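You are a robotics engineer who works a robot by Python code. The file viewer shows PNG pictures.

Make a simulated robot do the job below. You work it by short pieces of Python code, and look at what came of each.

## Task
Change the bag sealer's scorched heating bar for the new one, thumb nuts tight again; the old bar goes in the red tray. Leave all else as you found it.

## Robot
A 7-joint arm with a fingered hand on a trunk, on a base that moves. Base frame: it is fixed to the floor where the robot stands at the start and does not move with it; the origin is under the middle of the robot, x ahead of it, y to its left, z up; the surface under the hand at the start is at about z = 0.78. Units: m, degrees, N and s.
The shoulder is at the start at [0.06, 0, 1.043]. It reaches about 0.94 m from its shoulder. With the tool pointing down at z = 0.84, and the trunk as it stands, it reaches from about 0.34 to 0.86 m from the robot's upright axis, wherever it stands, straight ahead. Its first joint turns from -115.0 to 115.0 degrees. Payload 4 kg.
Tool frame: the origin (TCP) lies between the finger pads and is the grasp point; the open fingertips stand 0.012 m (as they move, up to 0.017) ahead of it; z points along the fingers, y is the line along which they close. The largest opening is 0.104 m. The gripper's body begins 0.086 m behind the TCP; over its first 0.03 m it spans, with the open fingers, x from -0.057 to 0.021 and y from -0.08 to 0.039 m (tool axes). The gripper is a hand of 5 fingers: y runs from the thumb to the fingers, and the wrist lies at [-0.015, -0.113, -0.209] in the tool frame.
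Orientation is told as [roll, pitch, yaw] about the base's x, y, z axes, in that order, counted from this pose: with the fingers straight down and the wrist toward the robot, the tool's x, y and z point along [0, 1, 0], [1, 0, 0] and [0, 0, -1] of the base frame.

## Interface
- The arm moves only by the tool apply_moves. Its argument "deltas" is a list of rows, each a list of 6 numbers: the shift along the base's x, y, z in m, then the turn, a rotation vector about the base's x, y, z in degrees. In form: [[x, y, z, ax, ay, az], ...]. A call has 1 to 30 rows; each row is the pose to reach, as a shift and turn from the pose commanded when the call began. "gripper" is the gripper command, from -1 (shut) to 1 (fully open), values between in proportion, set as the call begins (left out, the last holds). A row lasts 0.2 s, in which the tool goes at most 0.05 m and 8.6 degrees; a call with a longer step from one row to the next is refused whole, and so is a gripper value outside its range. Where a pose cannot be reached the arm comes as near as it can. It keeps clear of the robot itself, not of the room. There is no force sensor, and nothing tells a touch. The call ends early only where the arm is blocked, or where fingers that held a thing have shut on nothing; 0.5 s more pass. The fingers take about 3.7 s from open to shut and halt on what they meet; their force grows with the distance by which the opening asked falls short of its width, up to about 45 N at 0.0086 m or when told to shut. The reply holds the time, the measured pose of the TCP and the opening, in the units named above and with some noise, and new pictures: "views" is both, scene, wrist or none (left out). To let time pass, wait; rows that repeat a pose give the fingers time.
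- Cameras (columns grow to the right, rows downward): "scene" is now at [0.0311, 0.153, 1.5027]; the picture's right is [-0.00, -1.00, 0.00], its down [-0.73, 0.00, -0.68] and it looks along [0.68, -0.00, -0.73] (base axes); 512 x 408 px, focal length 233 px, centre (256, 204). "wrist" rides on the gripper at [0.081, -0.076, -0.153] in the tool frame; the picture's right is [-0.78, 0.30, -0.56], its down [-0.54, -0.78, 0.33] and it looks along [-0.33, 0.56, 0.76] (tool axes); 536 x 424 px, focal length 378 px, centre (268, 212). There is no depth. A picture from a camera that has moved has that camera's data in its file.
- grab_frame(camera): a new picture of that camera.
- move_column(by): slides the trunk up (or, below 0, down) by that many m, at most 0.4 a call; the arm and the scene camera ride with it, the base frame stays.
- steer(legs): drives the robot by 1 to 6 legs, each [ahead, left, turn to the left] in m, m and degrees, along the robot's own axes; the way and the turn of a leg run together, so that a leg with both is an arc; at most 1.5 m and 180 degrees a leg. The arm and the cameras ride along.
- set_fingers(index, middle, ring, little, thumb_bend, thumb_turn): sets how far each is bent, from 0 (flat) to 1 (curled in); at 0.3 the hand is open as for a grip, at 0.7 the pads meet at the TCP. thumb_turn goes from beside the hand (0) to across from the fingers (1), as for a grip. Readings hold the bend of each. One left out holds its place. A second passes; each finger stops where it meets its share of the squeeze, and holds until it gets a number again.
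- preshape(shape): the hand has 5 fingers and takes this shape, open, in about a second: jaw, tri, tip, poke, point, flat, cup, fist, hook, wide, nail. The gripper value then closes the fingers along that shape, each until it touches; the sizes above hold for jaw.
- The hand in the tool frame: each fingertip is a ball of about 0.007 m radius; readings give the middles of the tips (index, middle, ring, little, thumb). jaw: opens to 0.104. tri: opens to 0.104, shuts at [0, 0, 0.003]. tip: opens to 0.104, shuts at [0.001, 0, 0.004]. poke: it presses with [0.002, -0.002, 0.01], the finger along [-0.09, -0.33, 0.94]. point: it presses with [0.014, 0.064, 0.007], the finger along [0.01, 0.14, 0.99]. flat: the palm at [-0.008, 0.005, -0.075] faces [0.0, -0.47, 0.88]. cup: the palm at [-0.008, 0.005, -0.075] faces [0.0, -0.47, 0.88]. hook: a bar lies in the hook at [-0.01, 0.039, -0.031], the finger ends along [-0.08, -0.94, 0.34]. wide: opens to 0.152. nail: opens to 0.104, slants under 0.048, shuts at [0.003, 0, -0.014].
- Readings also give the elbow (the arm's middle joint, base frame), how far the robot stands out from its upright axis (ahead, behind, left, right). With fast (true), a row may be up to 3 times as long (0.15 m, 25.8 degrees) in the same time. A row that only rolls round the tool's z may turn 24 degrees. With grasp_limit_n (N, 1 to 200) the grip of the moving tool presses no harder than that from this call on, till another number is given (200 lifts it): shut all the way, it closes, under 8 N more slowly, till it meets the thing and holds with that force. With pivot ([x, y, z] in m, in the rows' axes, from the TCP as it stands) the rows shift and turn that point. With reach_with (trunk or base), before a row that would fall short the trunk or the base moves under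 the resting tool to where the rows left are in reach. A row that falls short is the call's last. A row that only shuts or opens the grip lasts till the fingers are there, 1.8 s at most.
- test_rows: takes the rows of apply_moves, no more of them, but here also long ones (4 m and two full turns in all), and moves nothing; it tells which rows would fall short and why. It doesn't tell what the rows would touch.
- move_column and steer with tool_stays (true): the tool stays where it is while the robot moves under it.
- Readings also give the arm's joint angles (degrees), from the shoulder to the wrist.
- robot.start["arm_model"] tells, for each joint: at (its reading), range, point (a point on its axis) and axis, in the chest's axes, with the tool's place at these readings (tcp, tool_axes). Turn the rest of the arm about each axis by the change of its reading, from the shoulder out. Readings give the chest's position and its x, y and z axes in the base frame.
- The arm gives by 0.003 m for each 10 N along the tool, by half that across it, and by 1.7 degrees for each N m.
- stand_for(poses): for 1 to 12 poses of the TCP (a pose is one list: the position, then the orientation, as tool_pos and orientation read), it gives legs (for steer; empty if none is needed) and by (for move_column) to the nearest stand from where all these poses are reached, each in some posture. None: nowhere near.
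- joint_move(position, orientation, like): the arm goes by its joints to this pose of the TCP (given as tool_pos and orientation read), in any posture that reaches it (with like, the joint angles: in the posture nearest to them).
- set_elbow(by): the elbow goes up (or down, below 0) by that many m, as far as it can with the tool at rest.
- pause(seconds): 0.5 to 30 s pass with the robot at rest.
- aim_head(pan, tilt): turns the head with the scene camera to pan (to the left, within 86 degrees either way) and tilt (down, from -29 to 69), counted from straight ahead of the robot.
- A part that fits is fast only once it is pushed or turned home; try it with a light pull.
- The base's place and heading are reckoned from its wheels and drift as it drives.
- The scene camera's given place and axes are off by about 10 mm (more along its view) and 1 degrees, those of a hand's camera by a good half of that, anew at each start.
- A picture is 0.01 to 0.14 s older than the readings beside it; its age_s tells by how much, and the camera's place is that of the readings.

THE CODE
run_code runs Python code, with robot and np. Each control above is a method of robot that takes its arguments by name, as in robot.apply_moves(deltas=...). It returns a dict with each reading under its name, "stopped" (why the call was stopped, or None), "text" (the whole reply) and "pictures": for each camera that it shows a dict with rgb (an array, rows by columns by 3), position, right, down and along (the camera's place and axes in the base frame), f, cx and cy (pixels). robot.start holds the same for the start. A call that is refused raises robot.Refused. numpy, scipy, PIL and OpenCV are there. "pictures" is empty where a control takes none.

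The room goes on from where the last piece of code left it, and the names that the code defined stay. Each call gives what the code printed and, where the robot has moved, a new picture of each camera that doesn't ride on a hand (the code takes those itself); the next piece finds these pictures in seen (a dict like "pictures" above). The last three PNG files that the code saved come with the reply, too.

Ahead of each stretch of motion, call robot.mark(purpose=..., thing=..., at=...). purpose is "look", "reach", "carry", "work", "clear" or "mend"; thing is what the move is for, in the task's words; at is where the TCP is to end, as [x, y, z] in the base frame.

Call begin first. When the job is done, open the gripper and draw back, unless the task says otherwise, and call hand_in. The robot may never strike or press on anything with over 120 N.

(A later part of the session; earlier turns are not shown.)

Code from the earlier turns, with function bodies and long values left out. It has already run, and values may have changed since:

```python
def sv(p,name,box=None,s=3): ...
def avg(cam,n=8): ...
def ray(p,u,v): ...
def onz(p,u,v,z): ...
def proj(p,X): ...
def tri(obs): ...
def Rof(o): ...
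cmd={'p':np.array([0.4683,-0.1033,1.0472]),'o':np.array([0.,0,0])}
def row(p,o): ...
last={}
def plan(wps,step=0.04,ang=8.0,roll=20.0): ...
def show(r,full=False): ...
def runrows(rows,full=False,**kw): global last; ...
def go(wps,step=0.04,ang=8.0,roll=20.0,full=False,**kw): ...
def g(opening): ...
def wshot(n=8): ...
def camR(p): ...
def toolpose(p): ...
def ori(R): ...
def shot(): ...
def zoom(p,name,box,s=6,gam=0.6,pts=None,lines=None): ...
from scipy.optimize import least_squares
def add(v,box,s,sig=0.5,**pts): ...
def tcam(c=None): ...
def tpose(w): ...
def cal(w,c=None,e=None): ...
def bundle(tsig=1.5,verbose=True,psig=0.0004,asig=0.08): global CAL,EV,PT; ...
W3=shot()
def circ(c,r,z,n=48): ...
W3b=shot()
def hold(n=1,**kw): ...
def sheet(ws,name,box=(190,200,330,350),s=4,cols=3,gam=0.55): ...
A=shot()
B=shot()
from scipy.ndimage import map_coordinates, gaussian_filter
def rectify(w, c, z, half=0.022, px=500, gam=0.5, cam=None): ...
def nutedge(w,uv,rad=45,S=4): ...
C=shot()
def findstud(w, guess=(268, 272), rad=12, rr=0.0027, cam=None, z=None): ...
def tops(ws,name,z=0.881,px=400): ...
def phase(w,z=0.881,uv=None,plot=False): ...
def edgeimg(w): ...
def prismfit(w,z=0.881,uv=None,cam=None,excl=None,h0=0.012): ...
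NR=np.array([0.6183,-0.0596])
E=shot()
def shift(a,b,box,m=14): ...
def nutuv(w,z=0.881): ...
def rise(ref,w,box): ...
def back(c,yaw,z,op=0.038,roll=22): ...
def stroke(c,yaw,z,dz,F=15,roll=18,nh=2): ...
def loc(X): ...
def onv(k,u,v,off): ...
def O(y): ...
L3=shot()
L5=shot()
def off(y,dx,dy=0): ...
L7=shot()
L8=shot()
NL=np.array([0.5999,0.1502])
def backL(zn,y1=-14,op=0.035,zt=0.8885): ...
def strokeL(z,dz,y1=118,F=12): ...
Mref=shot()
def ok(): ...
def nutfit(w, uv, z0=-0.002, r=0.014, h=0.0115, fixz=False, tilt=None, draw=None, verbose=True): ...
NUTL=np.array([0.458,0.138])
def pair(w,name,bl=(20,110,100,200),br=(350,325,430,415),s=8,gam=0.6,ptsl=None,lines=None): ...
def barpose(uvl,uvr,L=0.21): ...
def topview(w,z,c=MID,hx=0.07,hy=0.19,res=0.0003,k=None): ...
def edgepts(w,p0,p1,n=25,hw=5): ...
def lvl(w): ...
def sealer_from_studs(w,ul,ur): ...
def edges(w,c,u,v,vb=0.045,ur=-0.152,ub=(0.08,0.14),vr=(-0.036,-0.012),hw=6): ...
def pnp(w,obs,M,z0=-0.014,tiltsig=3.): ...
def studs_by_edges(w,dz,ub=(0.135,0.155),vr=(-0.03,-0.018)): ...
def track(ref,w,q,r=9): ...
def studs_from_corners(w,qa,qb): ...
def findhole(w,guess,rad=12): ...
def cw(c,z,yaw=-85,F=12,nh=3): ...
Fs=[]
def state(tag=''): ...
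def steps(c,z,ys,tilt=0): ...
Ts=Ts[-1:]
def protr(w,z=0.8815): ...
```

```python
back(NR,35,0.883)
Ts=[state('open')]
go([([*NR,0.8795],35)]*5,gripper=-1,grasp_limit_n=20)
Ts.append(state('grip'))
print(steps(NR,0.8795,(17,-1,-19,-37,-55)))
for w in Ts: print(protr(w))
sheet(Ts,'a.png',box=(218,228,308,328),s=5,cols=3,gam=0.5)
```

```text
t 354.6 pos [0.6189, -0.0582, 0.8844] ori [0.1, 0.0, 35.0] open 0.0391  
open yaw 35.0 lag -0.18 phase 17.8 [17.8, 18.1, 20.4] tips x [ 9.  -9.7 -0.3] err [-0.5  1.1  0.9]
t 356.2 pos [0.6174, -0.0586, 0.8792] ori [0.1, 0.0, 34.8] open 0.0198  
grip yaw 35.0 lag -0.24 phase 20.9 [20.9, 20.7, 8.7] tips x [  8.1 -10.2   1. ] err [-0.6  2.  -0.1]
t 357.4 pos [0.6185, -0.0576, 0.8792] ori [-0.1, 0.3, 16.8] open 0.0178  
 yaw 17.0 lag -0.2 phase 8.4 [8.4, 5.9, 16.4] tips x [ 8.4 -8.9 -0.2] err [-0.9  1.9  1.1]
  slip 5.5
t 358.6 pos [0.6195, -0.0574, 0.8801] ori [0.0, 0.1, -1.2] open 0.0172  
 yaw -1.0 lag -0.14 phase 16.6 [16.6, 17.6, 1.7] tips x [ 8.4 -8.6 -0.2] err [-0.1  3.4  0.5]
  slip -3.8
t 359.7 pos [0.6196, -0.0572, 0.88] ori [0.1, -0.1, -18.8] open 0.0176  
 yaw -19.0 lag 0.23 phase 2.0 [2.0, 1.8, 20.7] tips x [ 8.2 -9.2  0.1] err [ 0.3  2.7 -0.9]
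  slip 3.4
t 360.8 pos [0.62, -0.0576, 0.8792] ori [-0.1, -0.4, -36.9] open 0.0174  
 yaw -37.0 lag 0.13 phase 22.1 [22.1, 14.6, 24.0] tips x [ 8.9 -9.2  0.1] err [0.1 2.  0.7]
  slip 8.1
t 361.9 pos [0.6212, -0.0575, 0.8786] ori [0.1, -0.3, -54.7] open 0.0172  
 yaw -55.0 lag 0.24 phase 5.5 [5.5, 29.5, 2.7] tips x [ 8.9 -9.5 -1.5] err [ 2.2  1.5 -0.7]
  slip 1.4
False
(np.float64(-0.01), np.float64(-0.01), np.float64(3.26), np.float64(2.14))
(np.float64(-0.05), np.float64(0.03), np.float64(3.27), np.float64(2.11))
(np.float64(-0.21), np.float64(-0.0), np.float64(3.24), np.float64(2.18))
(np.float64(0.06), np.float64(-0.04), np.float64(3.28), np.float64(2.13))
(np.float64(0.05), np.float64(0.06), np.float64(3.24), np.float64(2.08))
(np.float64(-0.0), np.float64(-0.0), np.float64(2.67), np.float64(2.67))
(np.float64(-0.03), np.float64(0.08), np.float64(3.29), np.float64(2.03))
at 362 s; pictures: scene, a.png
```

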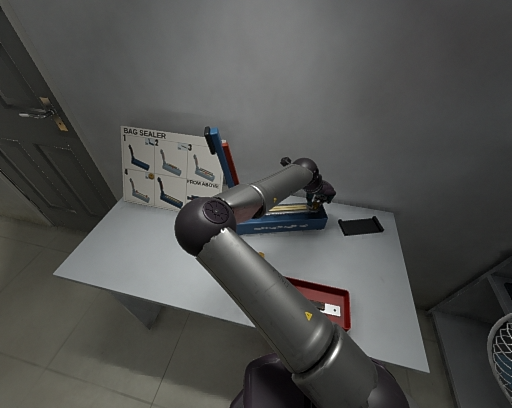

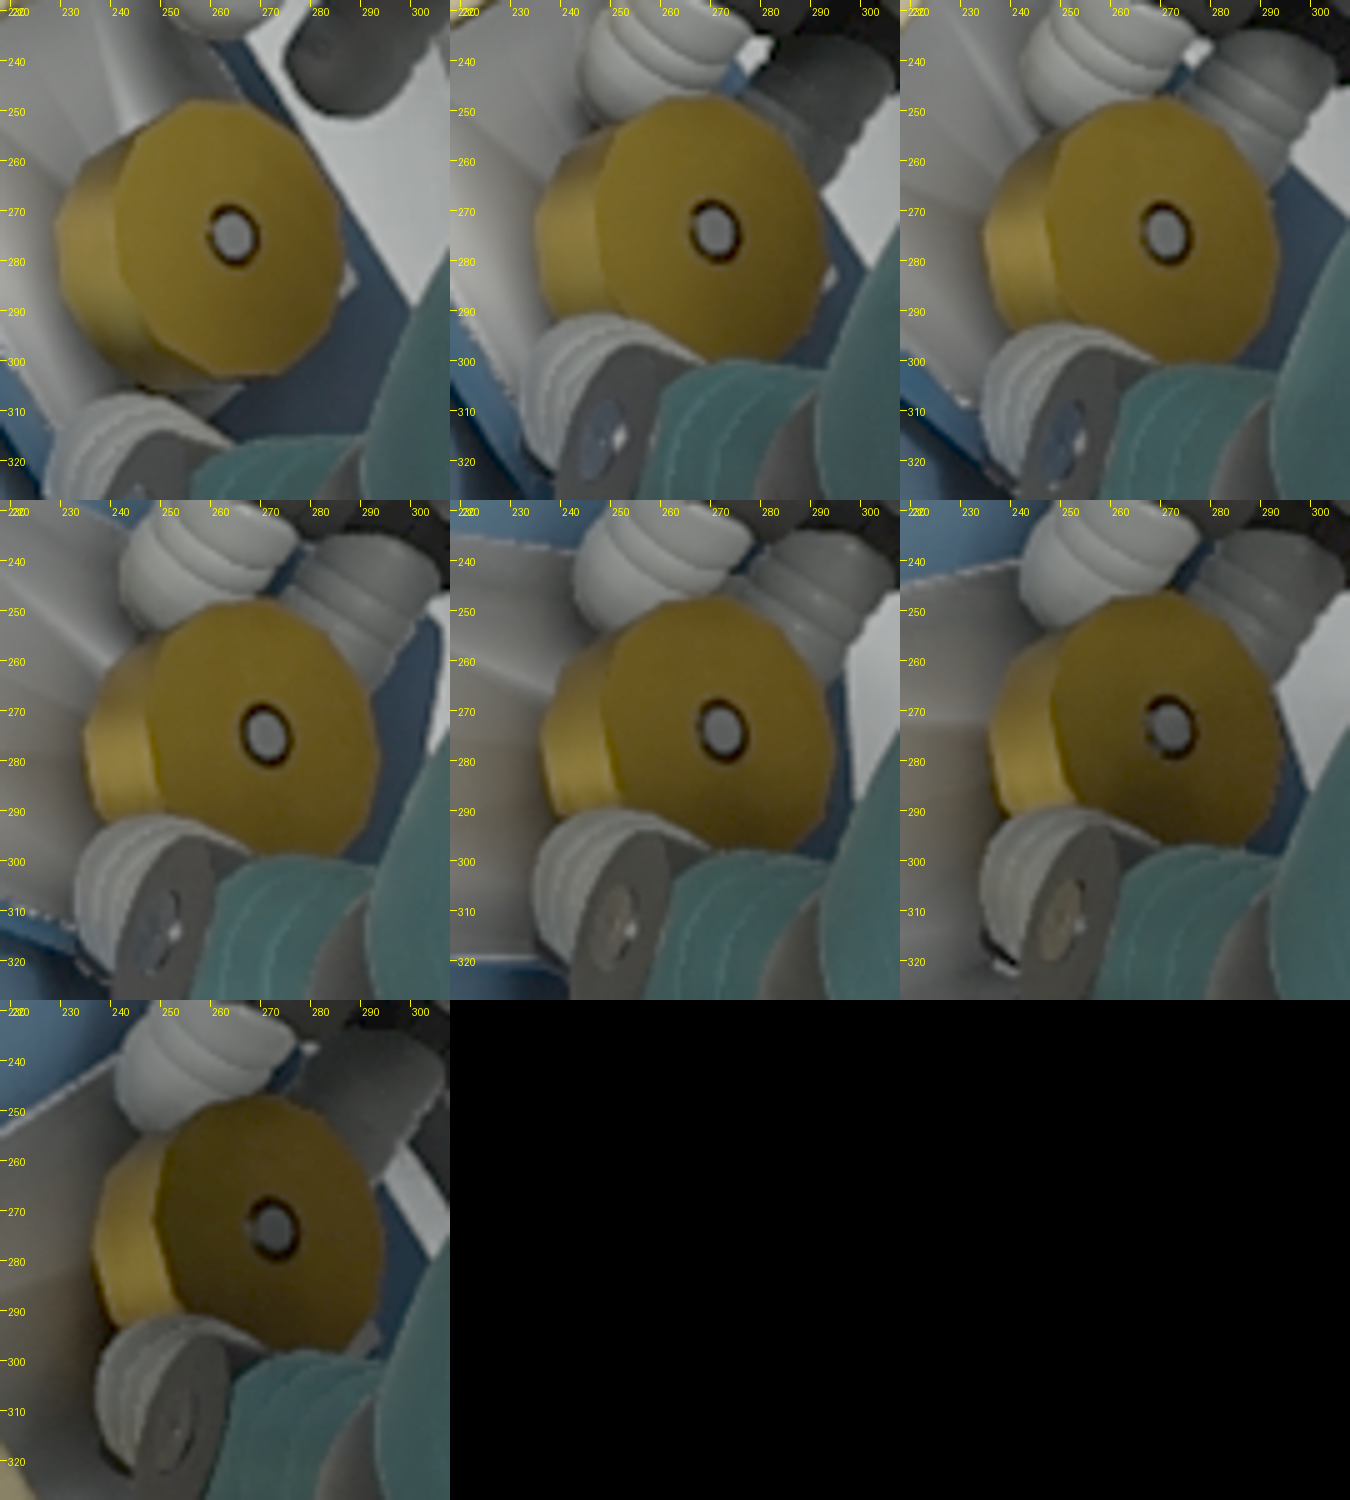

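```python
Ts=Ts[-1:]
print(steps(NR,0.8795,(-66,-77,-88)));show(last,True)
for w in Ts: print([float(a) for a in protr(w)])
sheet(Ts,'a.png',box=(218,228,308,328),s=6,cols=2,gam=0.5)
```

```text
t 362.7 pos [0.6211, -0.0582, 0.8802] ori [0.2, -0.4, -65.5] open 0.0166  
 yaw -66.0 lag 0.39 phase 24.7 [24.7, 24.7, 21.5] tips x [ 8.9 -7.6 -0.1] err [ 1.5  3.  -0.8]
  slip 0.2
t 363.6 pos [0.6211, -0.0587, 0.8801] ori [0.1, -0.6, -76.6] open 0.0165  
 yaw -77.0 lag 0.33 phase 14.1 [14.1, 14.0, 14.0] tips x [ 8.9 -7.6 -0.1] err [3.7 1.2 0.1]
  slip 0.4
t 364.5 pos [0.6212, -0.0592, 0.8787] ori [0.2, -0.1, -87.8] open 0.0165  
 yaw -88.0 lag 0.26 phase 3.3 [3.3, 3.3, 26.9] tips x [ 8.9 -8.9  0.2] err [2.8 0.2 0.2]
  slip 0.2
False
t 364.5 pos [0.6212, -0.0592, 0.8787] ori [0.2, -0.1, -87.8] open 0.0165  
  bend [0.66, 0.62, 1.0, 1.0, 0.62, 1.0] tips [[0.0089, 0.0128, 0.0038], [-0.0089, 0.0169, 0.0045], [-0.0251, -0.0038, -0.0664], [-0.0368, -0.006, -0.0716], [0.0002, -0.0174, 0.0024]] 
  joints [-44.9, 79.0, -84.4, 78.5, 45.8, 66.7, 62.8] elbow [0.3072, 0.243, 1.1072] chest [0.0033, 0.0008, 1.0429]
[-0.03, 0.08, 3.29, 2.03]
[0.08, 0.07, 3.33, 2.04]
[0.1, 0.07, 3.33, 2.08]
[0.14, -0.03, 3.32, 2.1]
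at 364 s; pictures: scene, a.png
```

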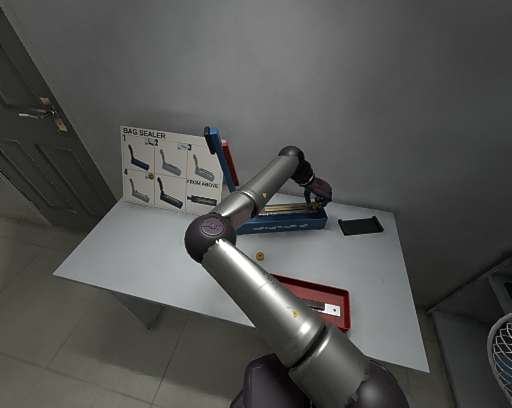

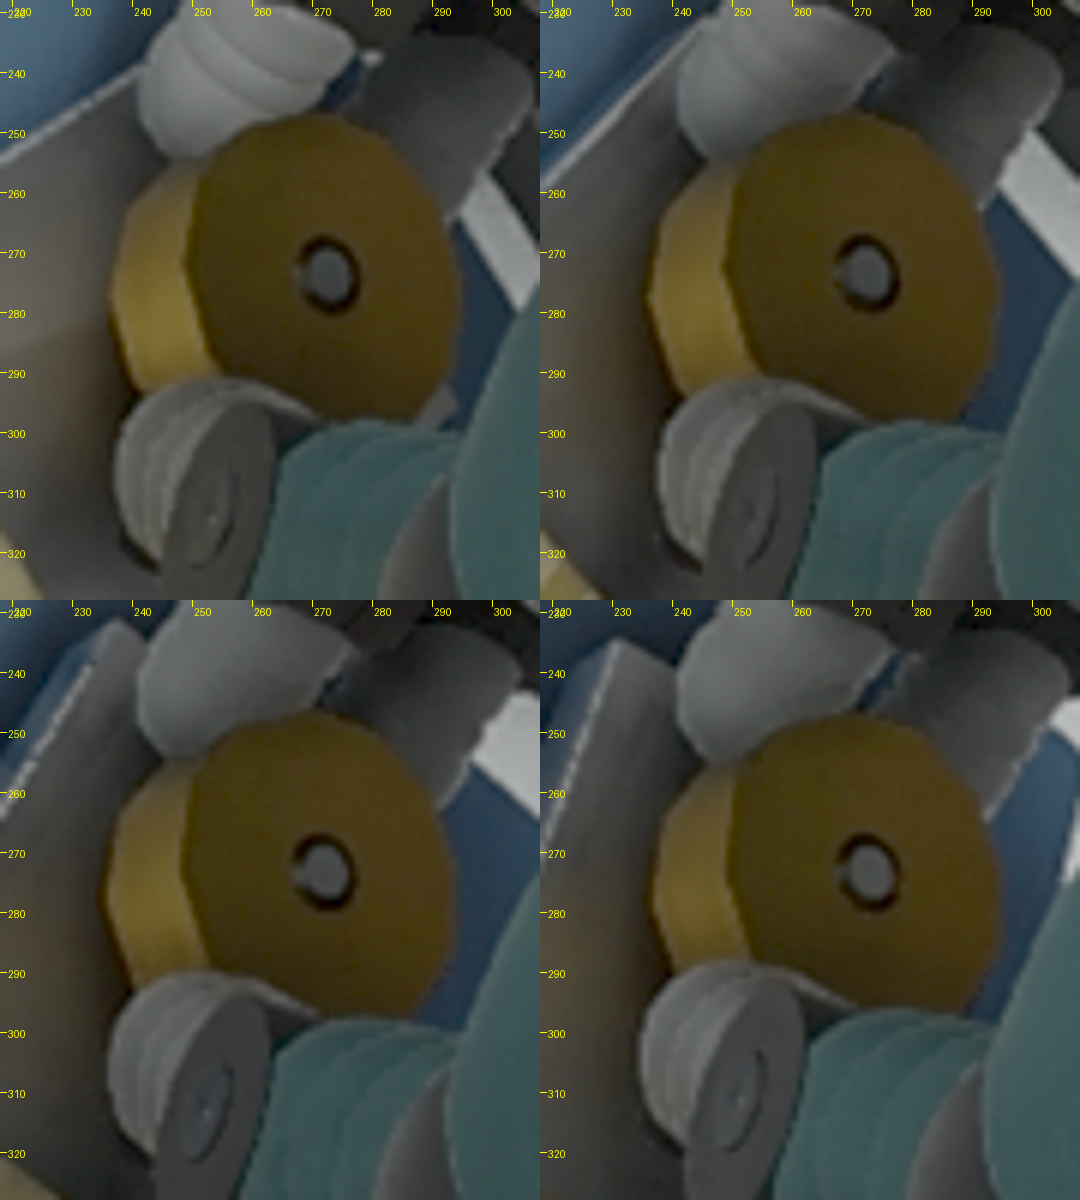

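```python
back(NR,35,0.883)
Ts=[state('open')]
go([([*NR,0.8795],35)]*5,gripper=-1,grasp_limit_n=20)
Ts.append(state('grip'))
print(steps(NR,0.8795,(15,-5,-25,-45,-65,-85)))
for w in Ts: print([float(a) for a in protr(w)])
sheet(Ts,'a.png',box=(218,228,308,328),s=4,cols=4,gam=0.5)
```

```text
t 367.3 pos [0.6177, -0.0589, 0.8832] ori [-0.3, -0.1, 35.2] open 0.0399  
open yaw 35.0 lag 0.07 phase 3.6 [3.6, 3.6, 3.4] tips x [ 8.1 -9.2  0.7] err [-0.8  2.1  1.2]
t 368.9 pos [0.6179, -0.0598, 0.8807] ori [0.0, -0.1, 35.1] open 0.0201  
grip yaw 35.0 lag -0.06 phase 1.4 [1.4, 1.4, 1.3] tips x [ 8.  -9.6 -0.3] err [-0.7  1.5  0.7]
t 370.1 pos [0.6177, -0.0577, 0.8797] ori [0.2, 0.1, 15.3] open 0.0185  
 yaw 15.0 lag 0.19 phase 1.2 [1.2, 1.2, 1.7] tips x [ 7.4 -9.6 -4.9] err [-1.9  1.1  0.5]
  slip 19.8
True
[0.07, -0.17, 3.14, 2.26]
[0.24, 0.02, 3.26, 2.14]
[0.27, -0.0, 3.29, 2.11]
at 370 s; pictures: scene, a.png
```

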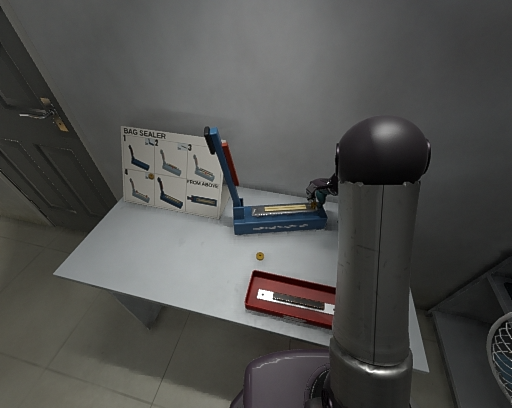

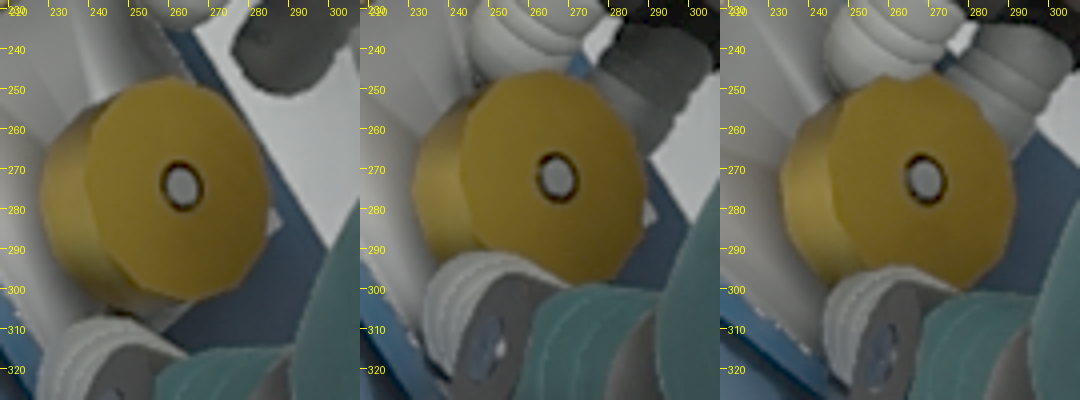

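```python
Ts=Ts[-1:]
go([([*(NR+off(8,0.002)),0.8795],8),([*(NR+off(1,0.002)),0.8795],1)],grasp_limit_n=28,full=True);Ts.append(state())
go([([*(NR+off(-6,0.002)),0.8795],-6),([*(NR+off(-13,0.002)),0.8795],-13)],full=True);Ts.append(state())
for w in Ts: print([float(a) for a in protr(w)])
sheet(Ts,'a.png',box=(218,228,308,328),s=5,cols=3,gam=0.5)
```

```text
t 371.1 pos [0.6177, -0.0602, 0.8799] ori [0.2, -0.2, 1.4] open 0.0167  
  bend [0.66, 0.64, 1.0, 1.0, 0.62, 1.0] tips [[0.0074, 0.0137, 0.0035], [-0.0084, 0.015, 0.0044], [-0.0257, -0.0039, -0.0658], [-0.0376, -0.0065, -0.07], [-0.0059, -0.0184, 0.0018]] 
  joints [-9.6, 36.9, -25.7, 99.6, 70.4, 21.1, -69.9] elbow [0.2684, 0.0366, 1.3217] chest [0.0021, -0.0007, 1.0439]
 yaw 1.0 lag 0.31 phase 21.7 [21.7, 24.9, 2.1] tips x [ 7.4 -8.4 -5.9] err [-0.6 -1.4  0.5]
t 372.1 pos [0.6174, -0.0605, 0.8798] ori [-0.1, 0.0, -12.5] open 0.0165  
  bend [0.65, 0.64, 1.0, 1.0, 0.62, 1.0] tips [[0.0074, 0.0137, 0.0035], [-0.0075, 0.0162, 0.0045], [-0.0257, -0.0039, -0.0658], [-0.0376, -0.0065, -0.07], [-0.0051, -0.0172, 0.0027]] 
  joints [-21.3, 39.3, -36.8, 100.5, 64.1, 17.2, -46.4] elbow [0.266, 0.0784, 1.3131] chest [0.0021, -0.0005, 1.0439]
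 yaw -13.0 lag 0.31 phase 17.9 [17.9, 11.5, 6.5] tips x [ 7.4 -7.5 -5.1] err [-0.4 -1.3  0.7]
[0.27, -0.0, 3.29, 2.11]
[0.05, 0.07, 3.26, 2.16]
[0.3, -0.0, 3.29, 2.08]
at 372 s; pictures: scene, a.png
```

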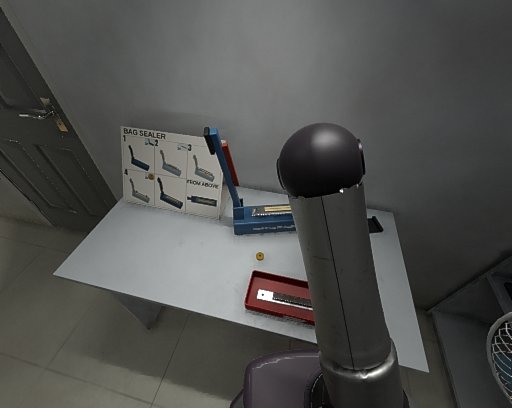

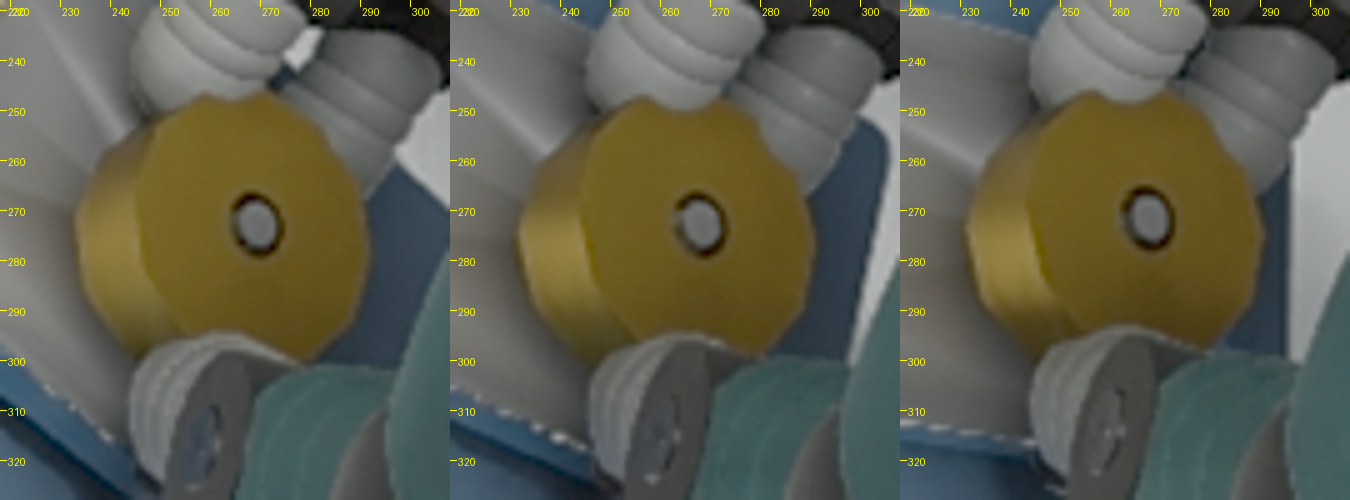

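```python
Ts=Ts[-1:]
for y in (-27,-41):
    go([([*(NR+off(y+7,0.002)),0.8795],y+7),([*(NR+off(y,0.002)),0.8795],y)]);Ts.append(state())
    if abs(last['fingertips'][4][0])>0.0075: break
for w in Ts: print([float(a) for a in protr(w)])
sheet(Ts,'a.png',box=(218,228,308,328),s=5,cols=3,gam=0.5);tops(Ts,'b.png',px=450)
```

```text
t 373.0 pos [0.6188, -0.0594, 0.8799] ori [-0.2, -0.1, -26.2] open 0.0165  
 yaw -27.0 lag 0.63 phase 28.3 [28.3, 27.7, 1.7] tips x [ 8.4 -7.5 -5.1] err [-3.2 -0.1  0.6]
t 374.0 pos [0.6173, -0.061, 0.8789] ori [-0.2, 0.0, -40.6] open 0.0159  
 yaw -41.0 lag 0.29 phase 23.9 [23.9, 23.4, 23.4] tips x [  9.8 -11.5  -5.5] err [-2.4 -2.3  0.3]
[0.3, -0.0, 3.29, 2.08]
[0.26, -0.01, 3.31, 2.1]
[0.09, 0.02, 3.33, 2.13]
[268.   271.75] [ 0.619  -0.0603  0.881 ]
[267.5  271.25] [ 0.6165 -0.0591  0.881 ]
[267.   269.25] [ 0.6184 -0.0614  0.881 ]
at 374 s; pictures: scene, a.png, b.png
```

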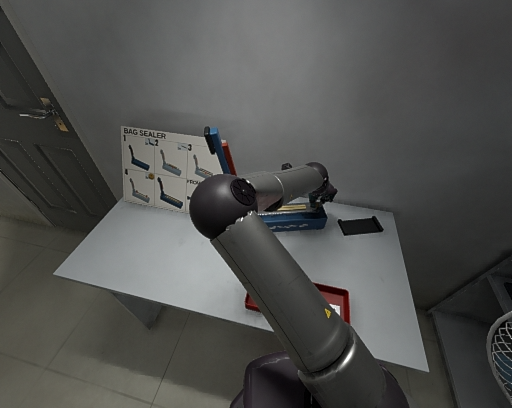

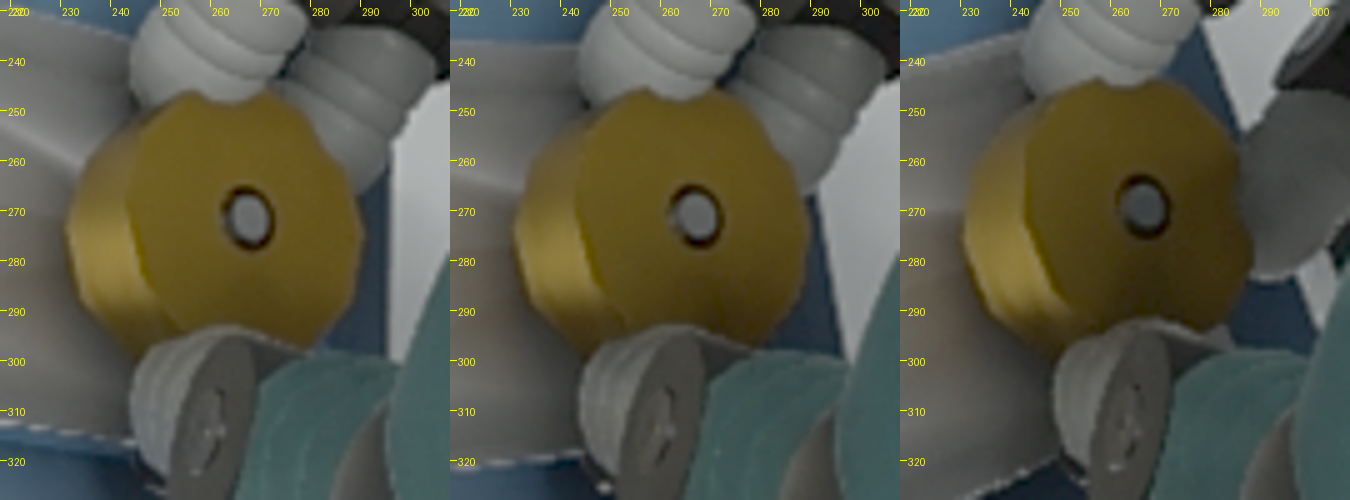

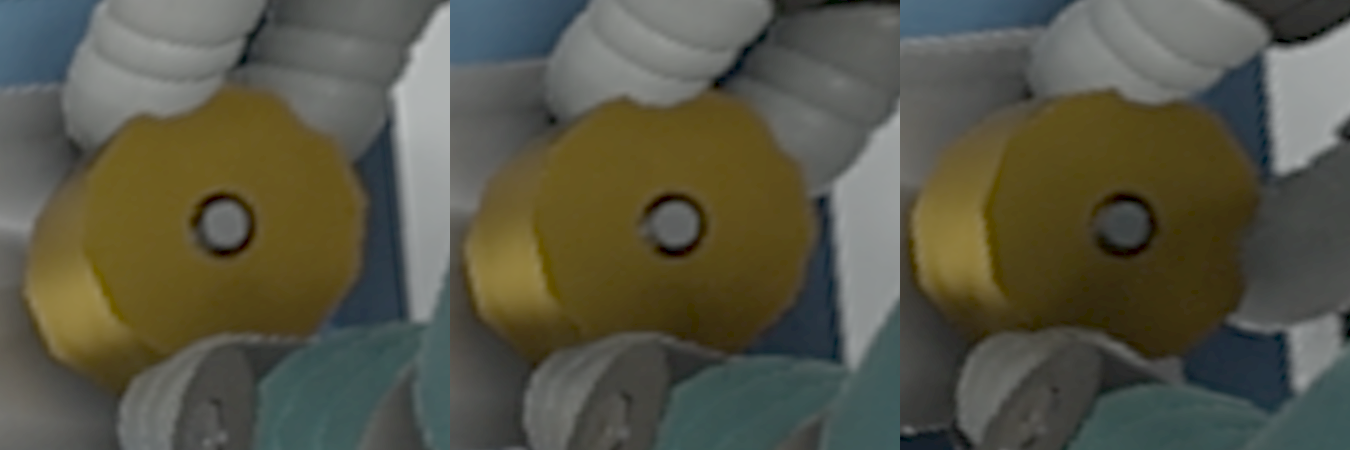

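```python
robot.mark(purpose='clear',thing='right thumb nut',at=[*NR,0.905])
runrows([(cmd['p'].copy(),cmd['o'].copy())]+plan([([*NR,0.887],-40)]),gripper=g(0.04))
TR=state('released');print(protr(TR))
TI=-4.5
seq=[([*NR,0.91],[0,0,-34]),([0.55,0.0,0.915],[0,-1,0]),([0.48,0.10,0.885],[0,-3,42]),([*NUTL,0.835],O(60)),([*NUTL,0.815],O(60))]
seq2=[([*NUTL,0.794],O(60)),([*NUTL,0.84],O(62)),([0.49,0.13,0.90],O(80)),([0.57,0.135,0.925],O(110)),([*NL,0.915],O(118)),([*NL,0.884],O(118)),([*NL,0.884],O(50)),([*NL,0.884],O(-14)),([*NL,0.884],O(50)),([*NL,0.884],O(118))]
r=robot.test_rows(deltas=[row(p,o) for p,o in seq+seq2]);print(r['text'][:300])
assert r['text'].startswith('every')
robot.mark(purpose='reach',thing='left thumb nut',at=[*NUTL,0.7935])
go(seq[:-1]+[(*seq[-1],0.011)],ang=8.4,gripper=g(0.046),full=True)
U1=shot()
uv=findhole(U1,proj(cal(U1),[*NUTL,0.794]));c,R=nutfit(U1,uv,z0=0.02,draw='b.png');t,Rw=tpose(U1);print(t+Rw@c,cmd['p']+Rw@c,onz(cal(U1),*proj(tcam(),c),0.7945))
sheet([TR,W3b],'a.png',box=(218,228,308,328),s=6,cols=3,gam=0.5)
```

```text
t 376.4 pos [0.6195, -0.059, 0.8863] ori [0.0, 0.1, -40.1] open 0.0411  
released yaw -40.0 lag -0.16 phase 20.8 [20.8, 20.9, 23.9] tips x [ 9.1 -8.9 -0.1] err [ 0.6  0.6 -1.8]
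(np.float64(0.09), np.float64(0.02), np.float64(3.31), np.float64(2.08))
every row is in reach
fingertips at the last pose, as now bent (base frame): [[0.579, 0.17, 0.882], [0.595, 0.179, 0.882], [0.627, 0.152, 0.939], [0.638, 0.157, 0.946], [0.613, 0.125, 0.879]]
t 380.3 pos [0.4578, 0.1394, 0.8154] ori [0.0, -4.3, 60.0] open 0.0453  
  bend [0.53, 0.52, 0.95, 0.96, 0.53, 1.0] tips [[0.0076, 0.0295, 0.0042], [-0.0089, 0.0298, 0.0038], [-0.0249, -0.0069, -0.0551], [-0.0368, -0.0079, -0.0621], [-0.0002, -0.0308, 0.0026]] 
  joints [-9.9, 34.3, -7.8, 120.6, 92.7, 37.4, -139.6] elbow [0.2542, 0.0344, 1.3297] chest [0.0009, 0.0008, 1.043]
ptc [ 0.0812 -0.0765 -0.1538] ori [ 0.1028 -4.3925 59.8749] base [0.0015, 0.0023, -0.1]
nut top [-2.8 -0.7 21.8] tilt [4.1 0.1] bottom [-2.8 -1.6 34.3] uv [245.7613 284.8012] score [np.float64(-0.486), np.float64(-0.486), np.float64(-0.486)]
[0.4603 0.1384 0.7947] [0.4609 0.1375 0.7932] [0.4604 0.1385 0.7945]
at 380 s; pictures: scene, b.png, a.png
```

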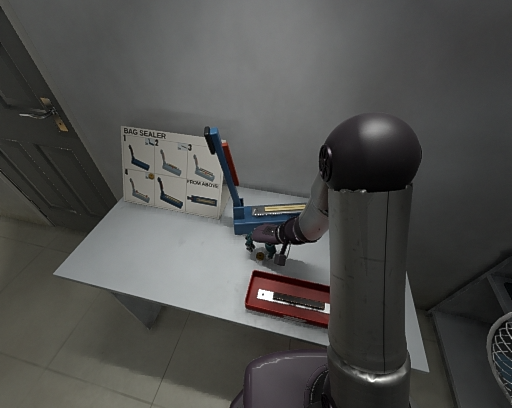

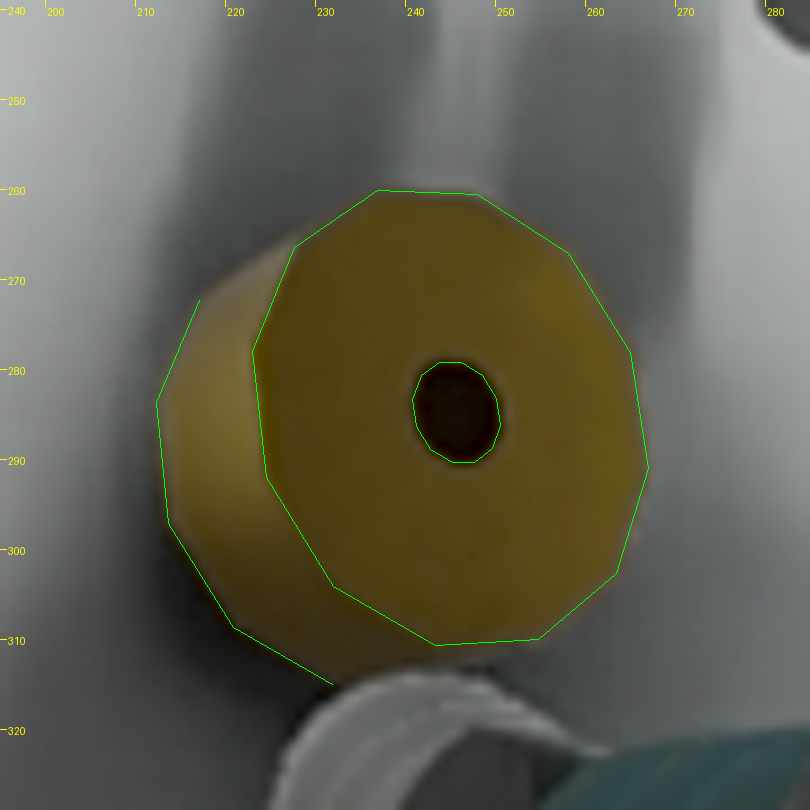

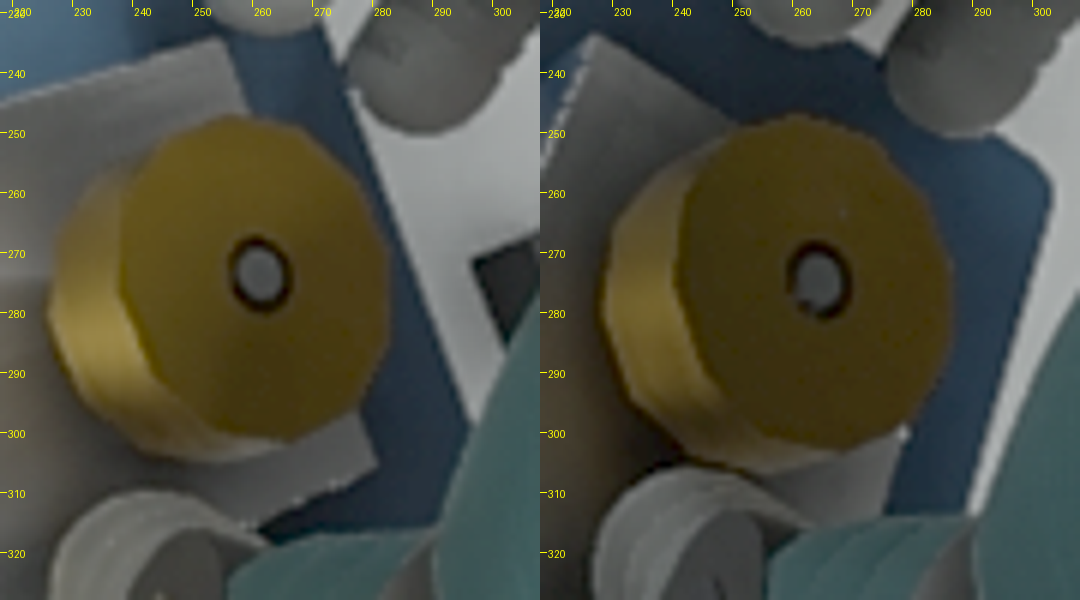

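```python
pl=np.array([0.4607,0.1378])-off(60,-0.0003,0.001)
go([([*pl,0.802],O(60),0.008),([*pl,0.7935],O(60),0.004)],gripper=g(0.036))
U2=shot();nutfit(U2,findhole(U2,(268,270)))
hold(1,gripper=-1,grasp_limit_n=13,full=True)
U3=shot();c,R=nutfit(U3,findhole(U3,(268,270)))
assert abs(c[0])<0.003 and last['opening']>0.015
robot.mark(purpose='carry',thing='left thumb nut',at=[*NL,0.884])
pn=NL+off(118,0.0012,-0.001)
go([([*pl,0.806],O(60),0.007),([*pl,0.84],O(63),0.02),([0.49,0.13,0.90],O(82),0.03),([0.565,0.133,0.926],O(110),0.03),([*pn,0.923],O(118),0.018),([*pn,0.9145],O(118),0.004)],full=True,grasp_limit_n=14)
U4=shot();c,R=nutfit(U4,findhole(U4,(268,270)))
zoom(U4,'a.png',(165,235,305,345),8);sheet([U2,U3],'b.png',box=(200,220,310,340),s=5,cols=3,gam=0.5)
```

```text
t 381.8 pos [0.4608, 0.1374, 0.7934] ori [-0.1, -4.3, 60.0] open 0.0348  
ptc [ 0.0829 -0.0764 -0.1541] ori [-0.0296 -4.3461 60.0261] base [0.0015, 0.0023, -0.1]
nut top [-0.1  2.3 -0.1] tilt [3.5 0.7] bottom [ 0.   1.6 12.4] uv [266.3365 268.5832] score [np.float64(-0.499), np.float64(-0.499), np.float64(-0.499)]
t 383.4 pos [0.4604, 0.1374, 0.7929] ori [0.0, -4.3, 60.0] open 0.0178  
  bend [0.64, 0.64, 0.98, 1.0, 0.62, 1.0] tips [[0.0093, 0.0143, 0.0043], [-0.0092, 0.0149, 0.0038], [-0.0252, -0.0069, -0.0603], [-0.0358, -0.0069, -0.0658], [-0.0007, -0.0181, 0.0029]] 
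  joints [-9.1, 38.2, -7.2, 119.9, 96.8, 37.7, -144.7] elbow [0.276, 0.0348, 1.318] chest [0.0009, 0.0008, 1.043]
ptc [ 0.0829 -0.0763 -0.1541] ori [ 0.0005 -4.2898 60.0137] base [0.0015, 0.0023, -0.1]
nut top [-2.1  0.7 -0.2] tilt [4.4 0.3] bottom [-2.  -0.2 12.3] uv [268.4713 273.2203] score [np.float64(-0.459), np.float64(-0.439), np.float64(-0.439)]
t 387.2 pos [0.599, 0.1494, 0.915] ori [-0.1, -4.3, 117.8] open 0.017  
  bend [0.64, 0.64, 1.0, 1.0, 0.61, 1.0] tips [[0.0093, 0.0143, 0.0043], [-0.0092, 0.0149, 0.0038], [-0.0248, -0.0047, -0.0646], [-0.0367, -0.0052, -0.0704], [0.001, -0.0195, 0.0032]] 
  joints [-7.5, 54.9, -7.6, 56.8, 42.8, 90.3, -124.2] elbow [0.3452, 0.0385, 1.246] chest [0.0025, -0.0003, 1.044]
ptc [ 0.0809 -0.0755 -0.1535] ori [ -0.006   -4.4493 117.7036] base [0.0015, 0.0023, -0.1]
nut top [-2.3  1.1  0.6] tilt [4.7 0.5] bottom [-2.2  0.1 13. ] uv [268.256  273.1407] score [np.float64(-0.486), np.float64(-0.485), np.float64(-0.482)]
at 387 s; pictures: scene, a.png, b.png
```

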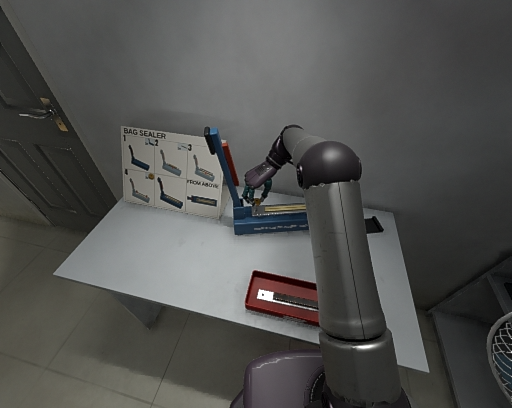

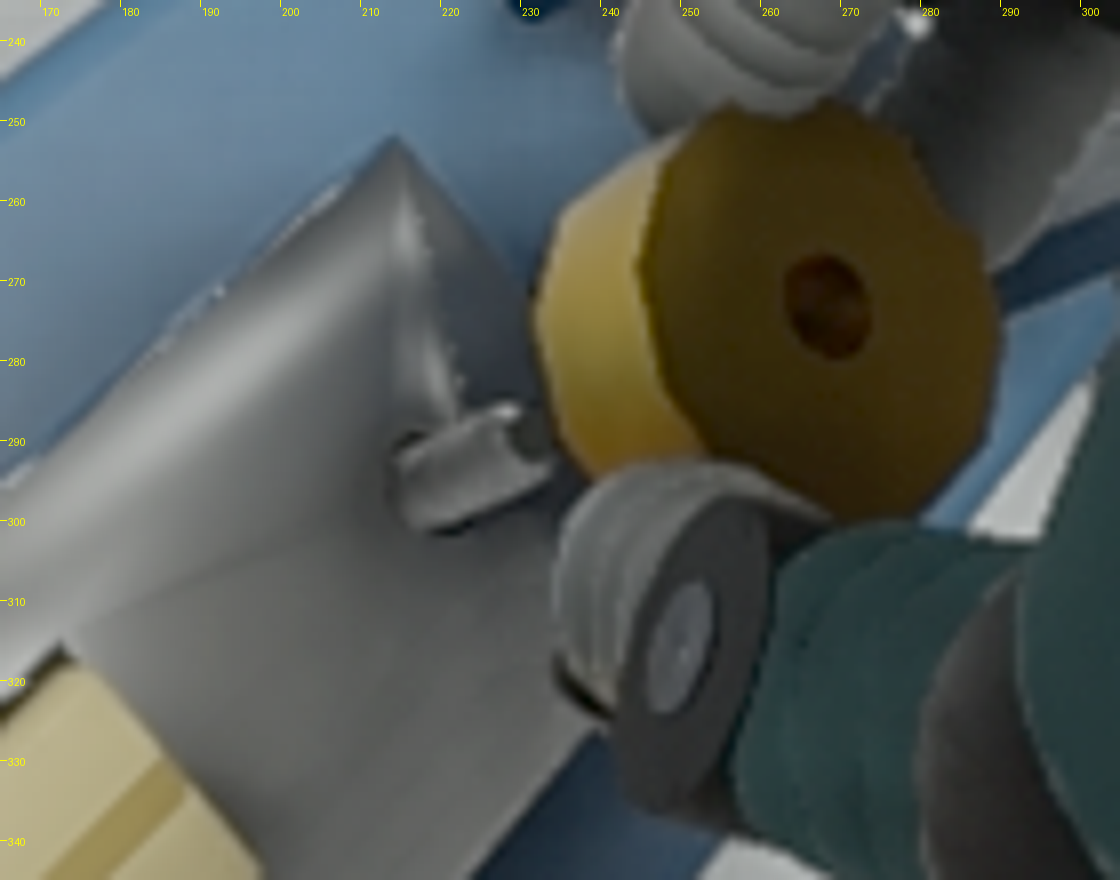

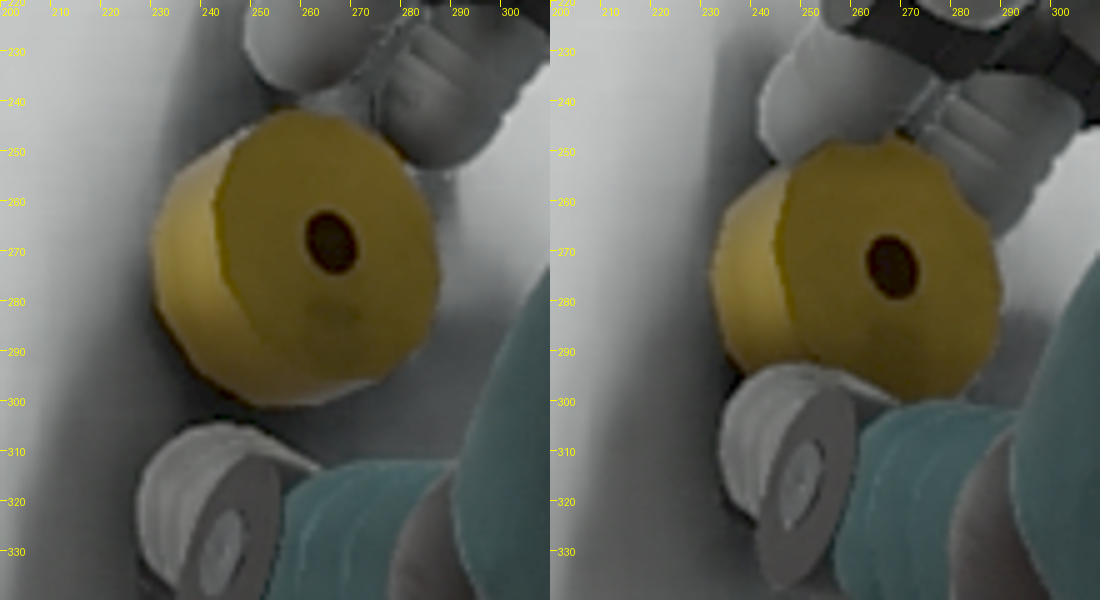

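```python
k=lvl(U4)
for zs in (-0.0325,-0.0335):
  for zn in (0.0,0.001):
    s=onz(k,165+531/8,235+437/8,zs);n_=onz(k,268.4,273.25,zn);print(zs,zn,np.round((s-n_)[:2]*1e3,2))
s4=onz(k,165+531/8,235+437/8,-0.033);n_=onz(k,268.4,273.25,0.0004)
cor4=onz(k,165+394/8,235+133/8,-0.033-0.0148)-s4;win4=onz(k,165+64/8,235+641/8,-0.033-0.0148)-s4
d=(s4-n_)[:2];print(d);assert np.linalg.norm(d)<0.005
pn=pn+d
go([([*pn,0.906],O(118),0.009),([*pn,0.8975],O(118),0.004)],full=True)
U5=shot();c,R=nutfit(U5,findhole(U5,(268,270)))
zoom(U5,'a.png',(170,220,310,335),8)
```

```text
-0.0325 0.0 [-0.95 -1.58]
-0.0325 0.001 [-0.76 -0.76]
-0.0335 0.0 [-0.8  -0.92]
-0.0335 0.001 [-0.61 -0.1 ]
[-0.0008 -0.0009]
t 388.4 pos [0.5984, 0.1495, 0.8979] ori [-0.1, -4.3, 117.8] open 0.0162  
  bend [0.63, 0.64, 1.0, 1.0, 0.61, 1.0] tips [[0.0079, 0.0143, 0.0051], [-0.0092, 0.0149, 0.0038], [-0.0252, -0.0037, -0.0655], [-0.0367, -0.0052, -0.0704], [0.0, -0.0204, 0.0028]] 
  joints [-8.1, 56.3, -9.1, 57.4, 44.0, 89.3, -125.8] elbow [0.3469, 0.0397, 1.2379] chest [0.0025, -0.0003, 1.0436]
ptc [ 0.0809 -0.078  -0.1519] ori [  0.011   -4.5046 117.675 ] base [0.0015, 0.0023, -0.1]
nut top [-1.9  1.1  1.2] tilt [ 4.5 -1.9] bottom [-2.3  0.1 13.7] uv [266.8208 272.9555] score [np.float64(-0.473), np.float64(-0.473), np.float64(-0.473)]
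at 388 s; pictures: scene, a.png
```

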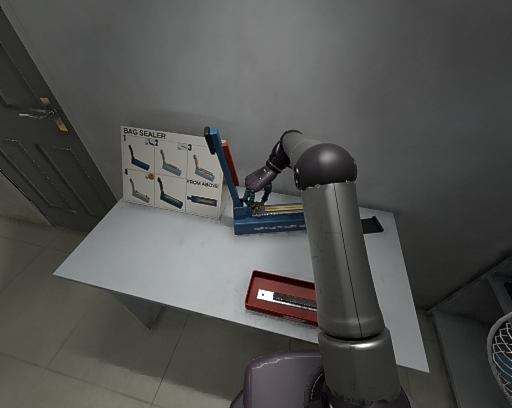

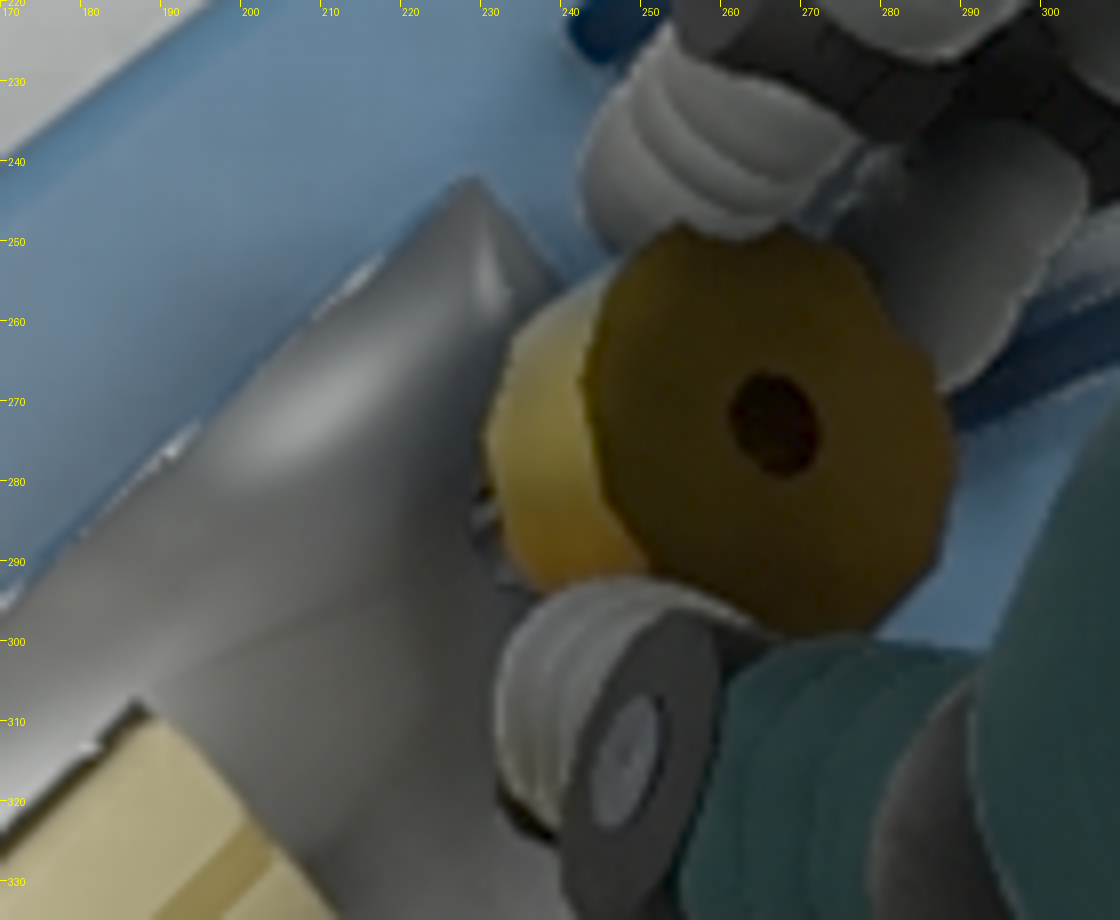

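```python
k=lvl(U5);zs=-0.0163
s1=onz(k,170+473/8,220+172/8,zs-0.0148)-cor4;s2=onz(k,170+137/8,220+698/8,zs-0.0148)-win4
n_=onz(k,266.9,273.0,-0.0004);print((s1-n_)[:2],(s2-n_)[:2]);d=((s1+s2)/2-n_)[:2];assert np.linalg.norm(d)<0.002
pn=pn+0.8*d
go([([*pn,0.897],O(118)),([*pn,0.8895],O(118),0.0015)],full=True)
U6=shot();c,R=nutfit(U6,findhole(U6,(268,270)))
sheet([U5,U6,Mref],'a.png',box=(175,215,305,335),s=4,cols=3,gam=0.5)
```

```text
[-0.0005  0.0001] [-0.0007 -0.0003]
t 389.9 pos [0.5986, 0.1488, 0.8885] ori [-0.1, -4.3, 117.8] open 0.0162  
  bend [0.63, 0.64, 1.0, 1.0, 0.61, 1.0] tips [[0.0079, 0.0143, 0.0051], [-0.0092, 0.0149, 0.0038], [-0.0252, -0.0037, -0.0655], [-0.0367, -0.0052, -0.0704], [0.0, -0.0204, 0.0028]] 
  joints [-8.0, 56.9, -8.8, 58.0, 43.9, 88.3, -126.5] elbow [0.3486, 0.0419, 1.2322] chest [0.0025, -0.0003, 1.0436]
ptc [ 0.0818 -0.076  -0.1515] ori [ -0.0899  -4.4154 117.7613] base [0.0015, 0.0023, -0.1]
nut top [-1.8  1.1  1.2] tilt [ 4.1 -2. ] bottom [-2.2  0.2 13.6] uv [266.8324 272.8217] score [np.float64(-0.474), np.float64(-0.474), np.float64(-0.474)]
at 390 s; pictures: scene, a.png
```

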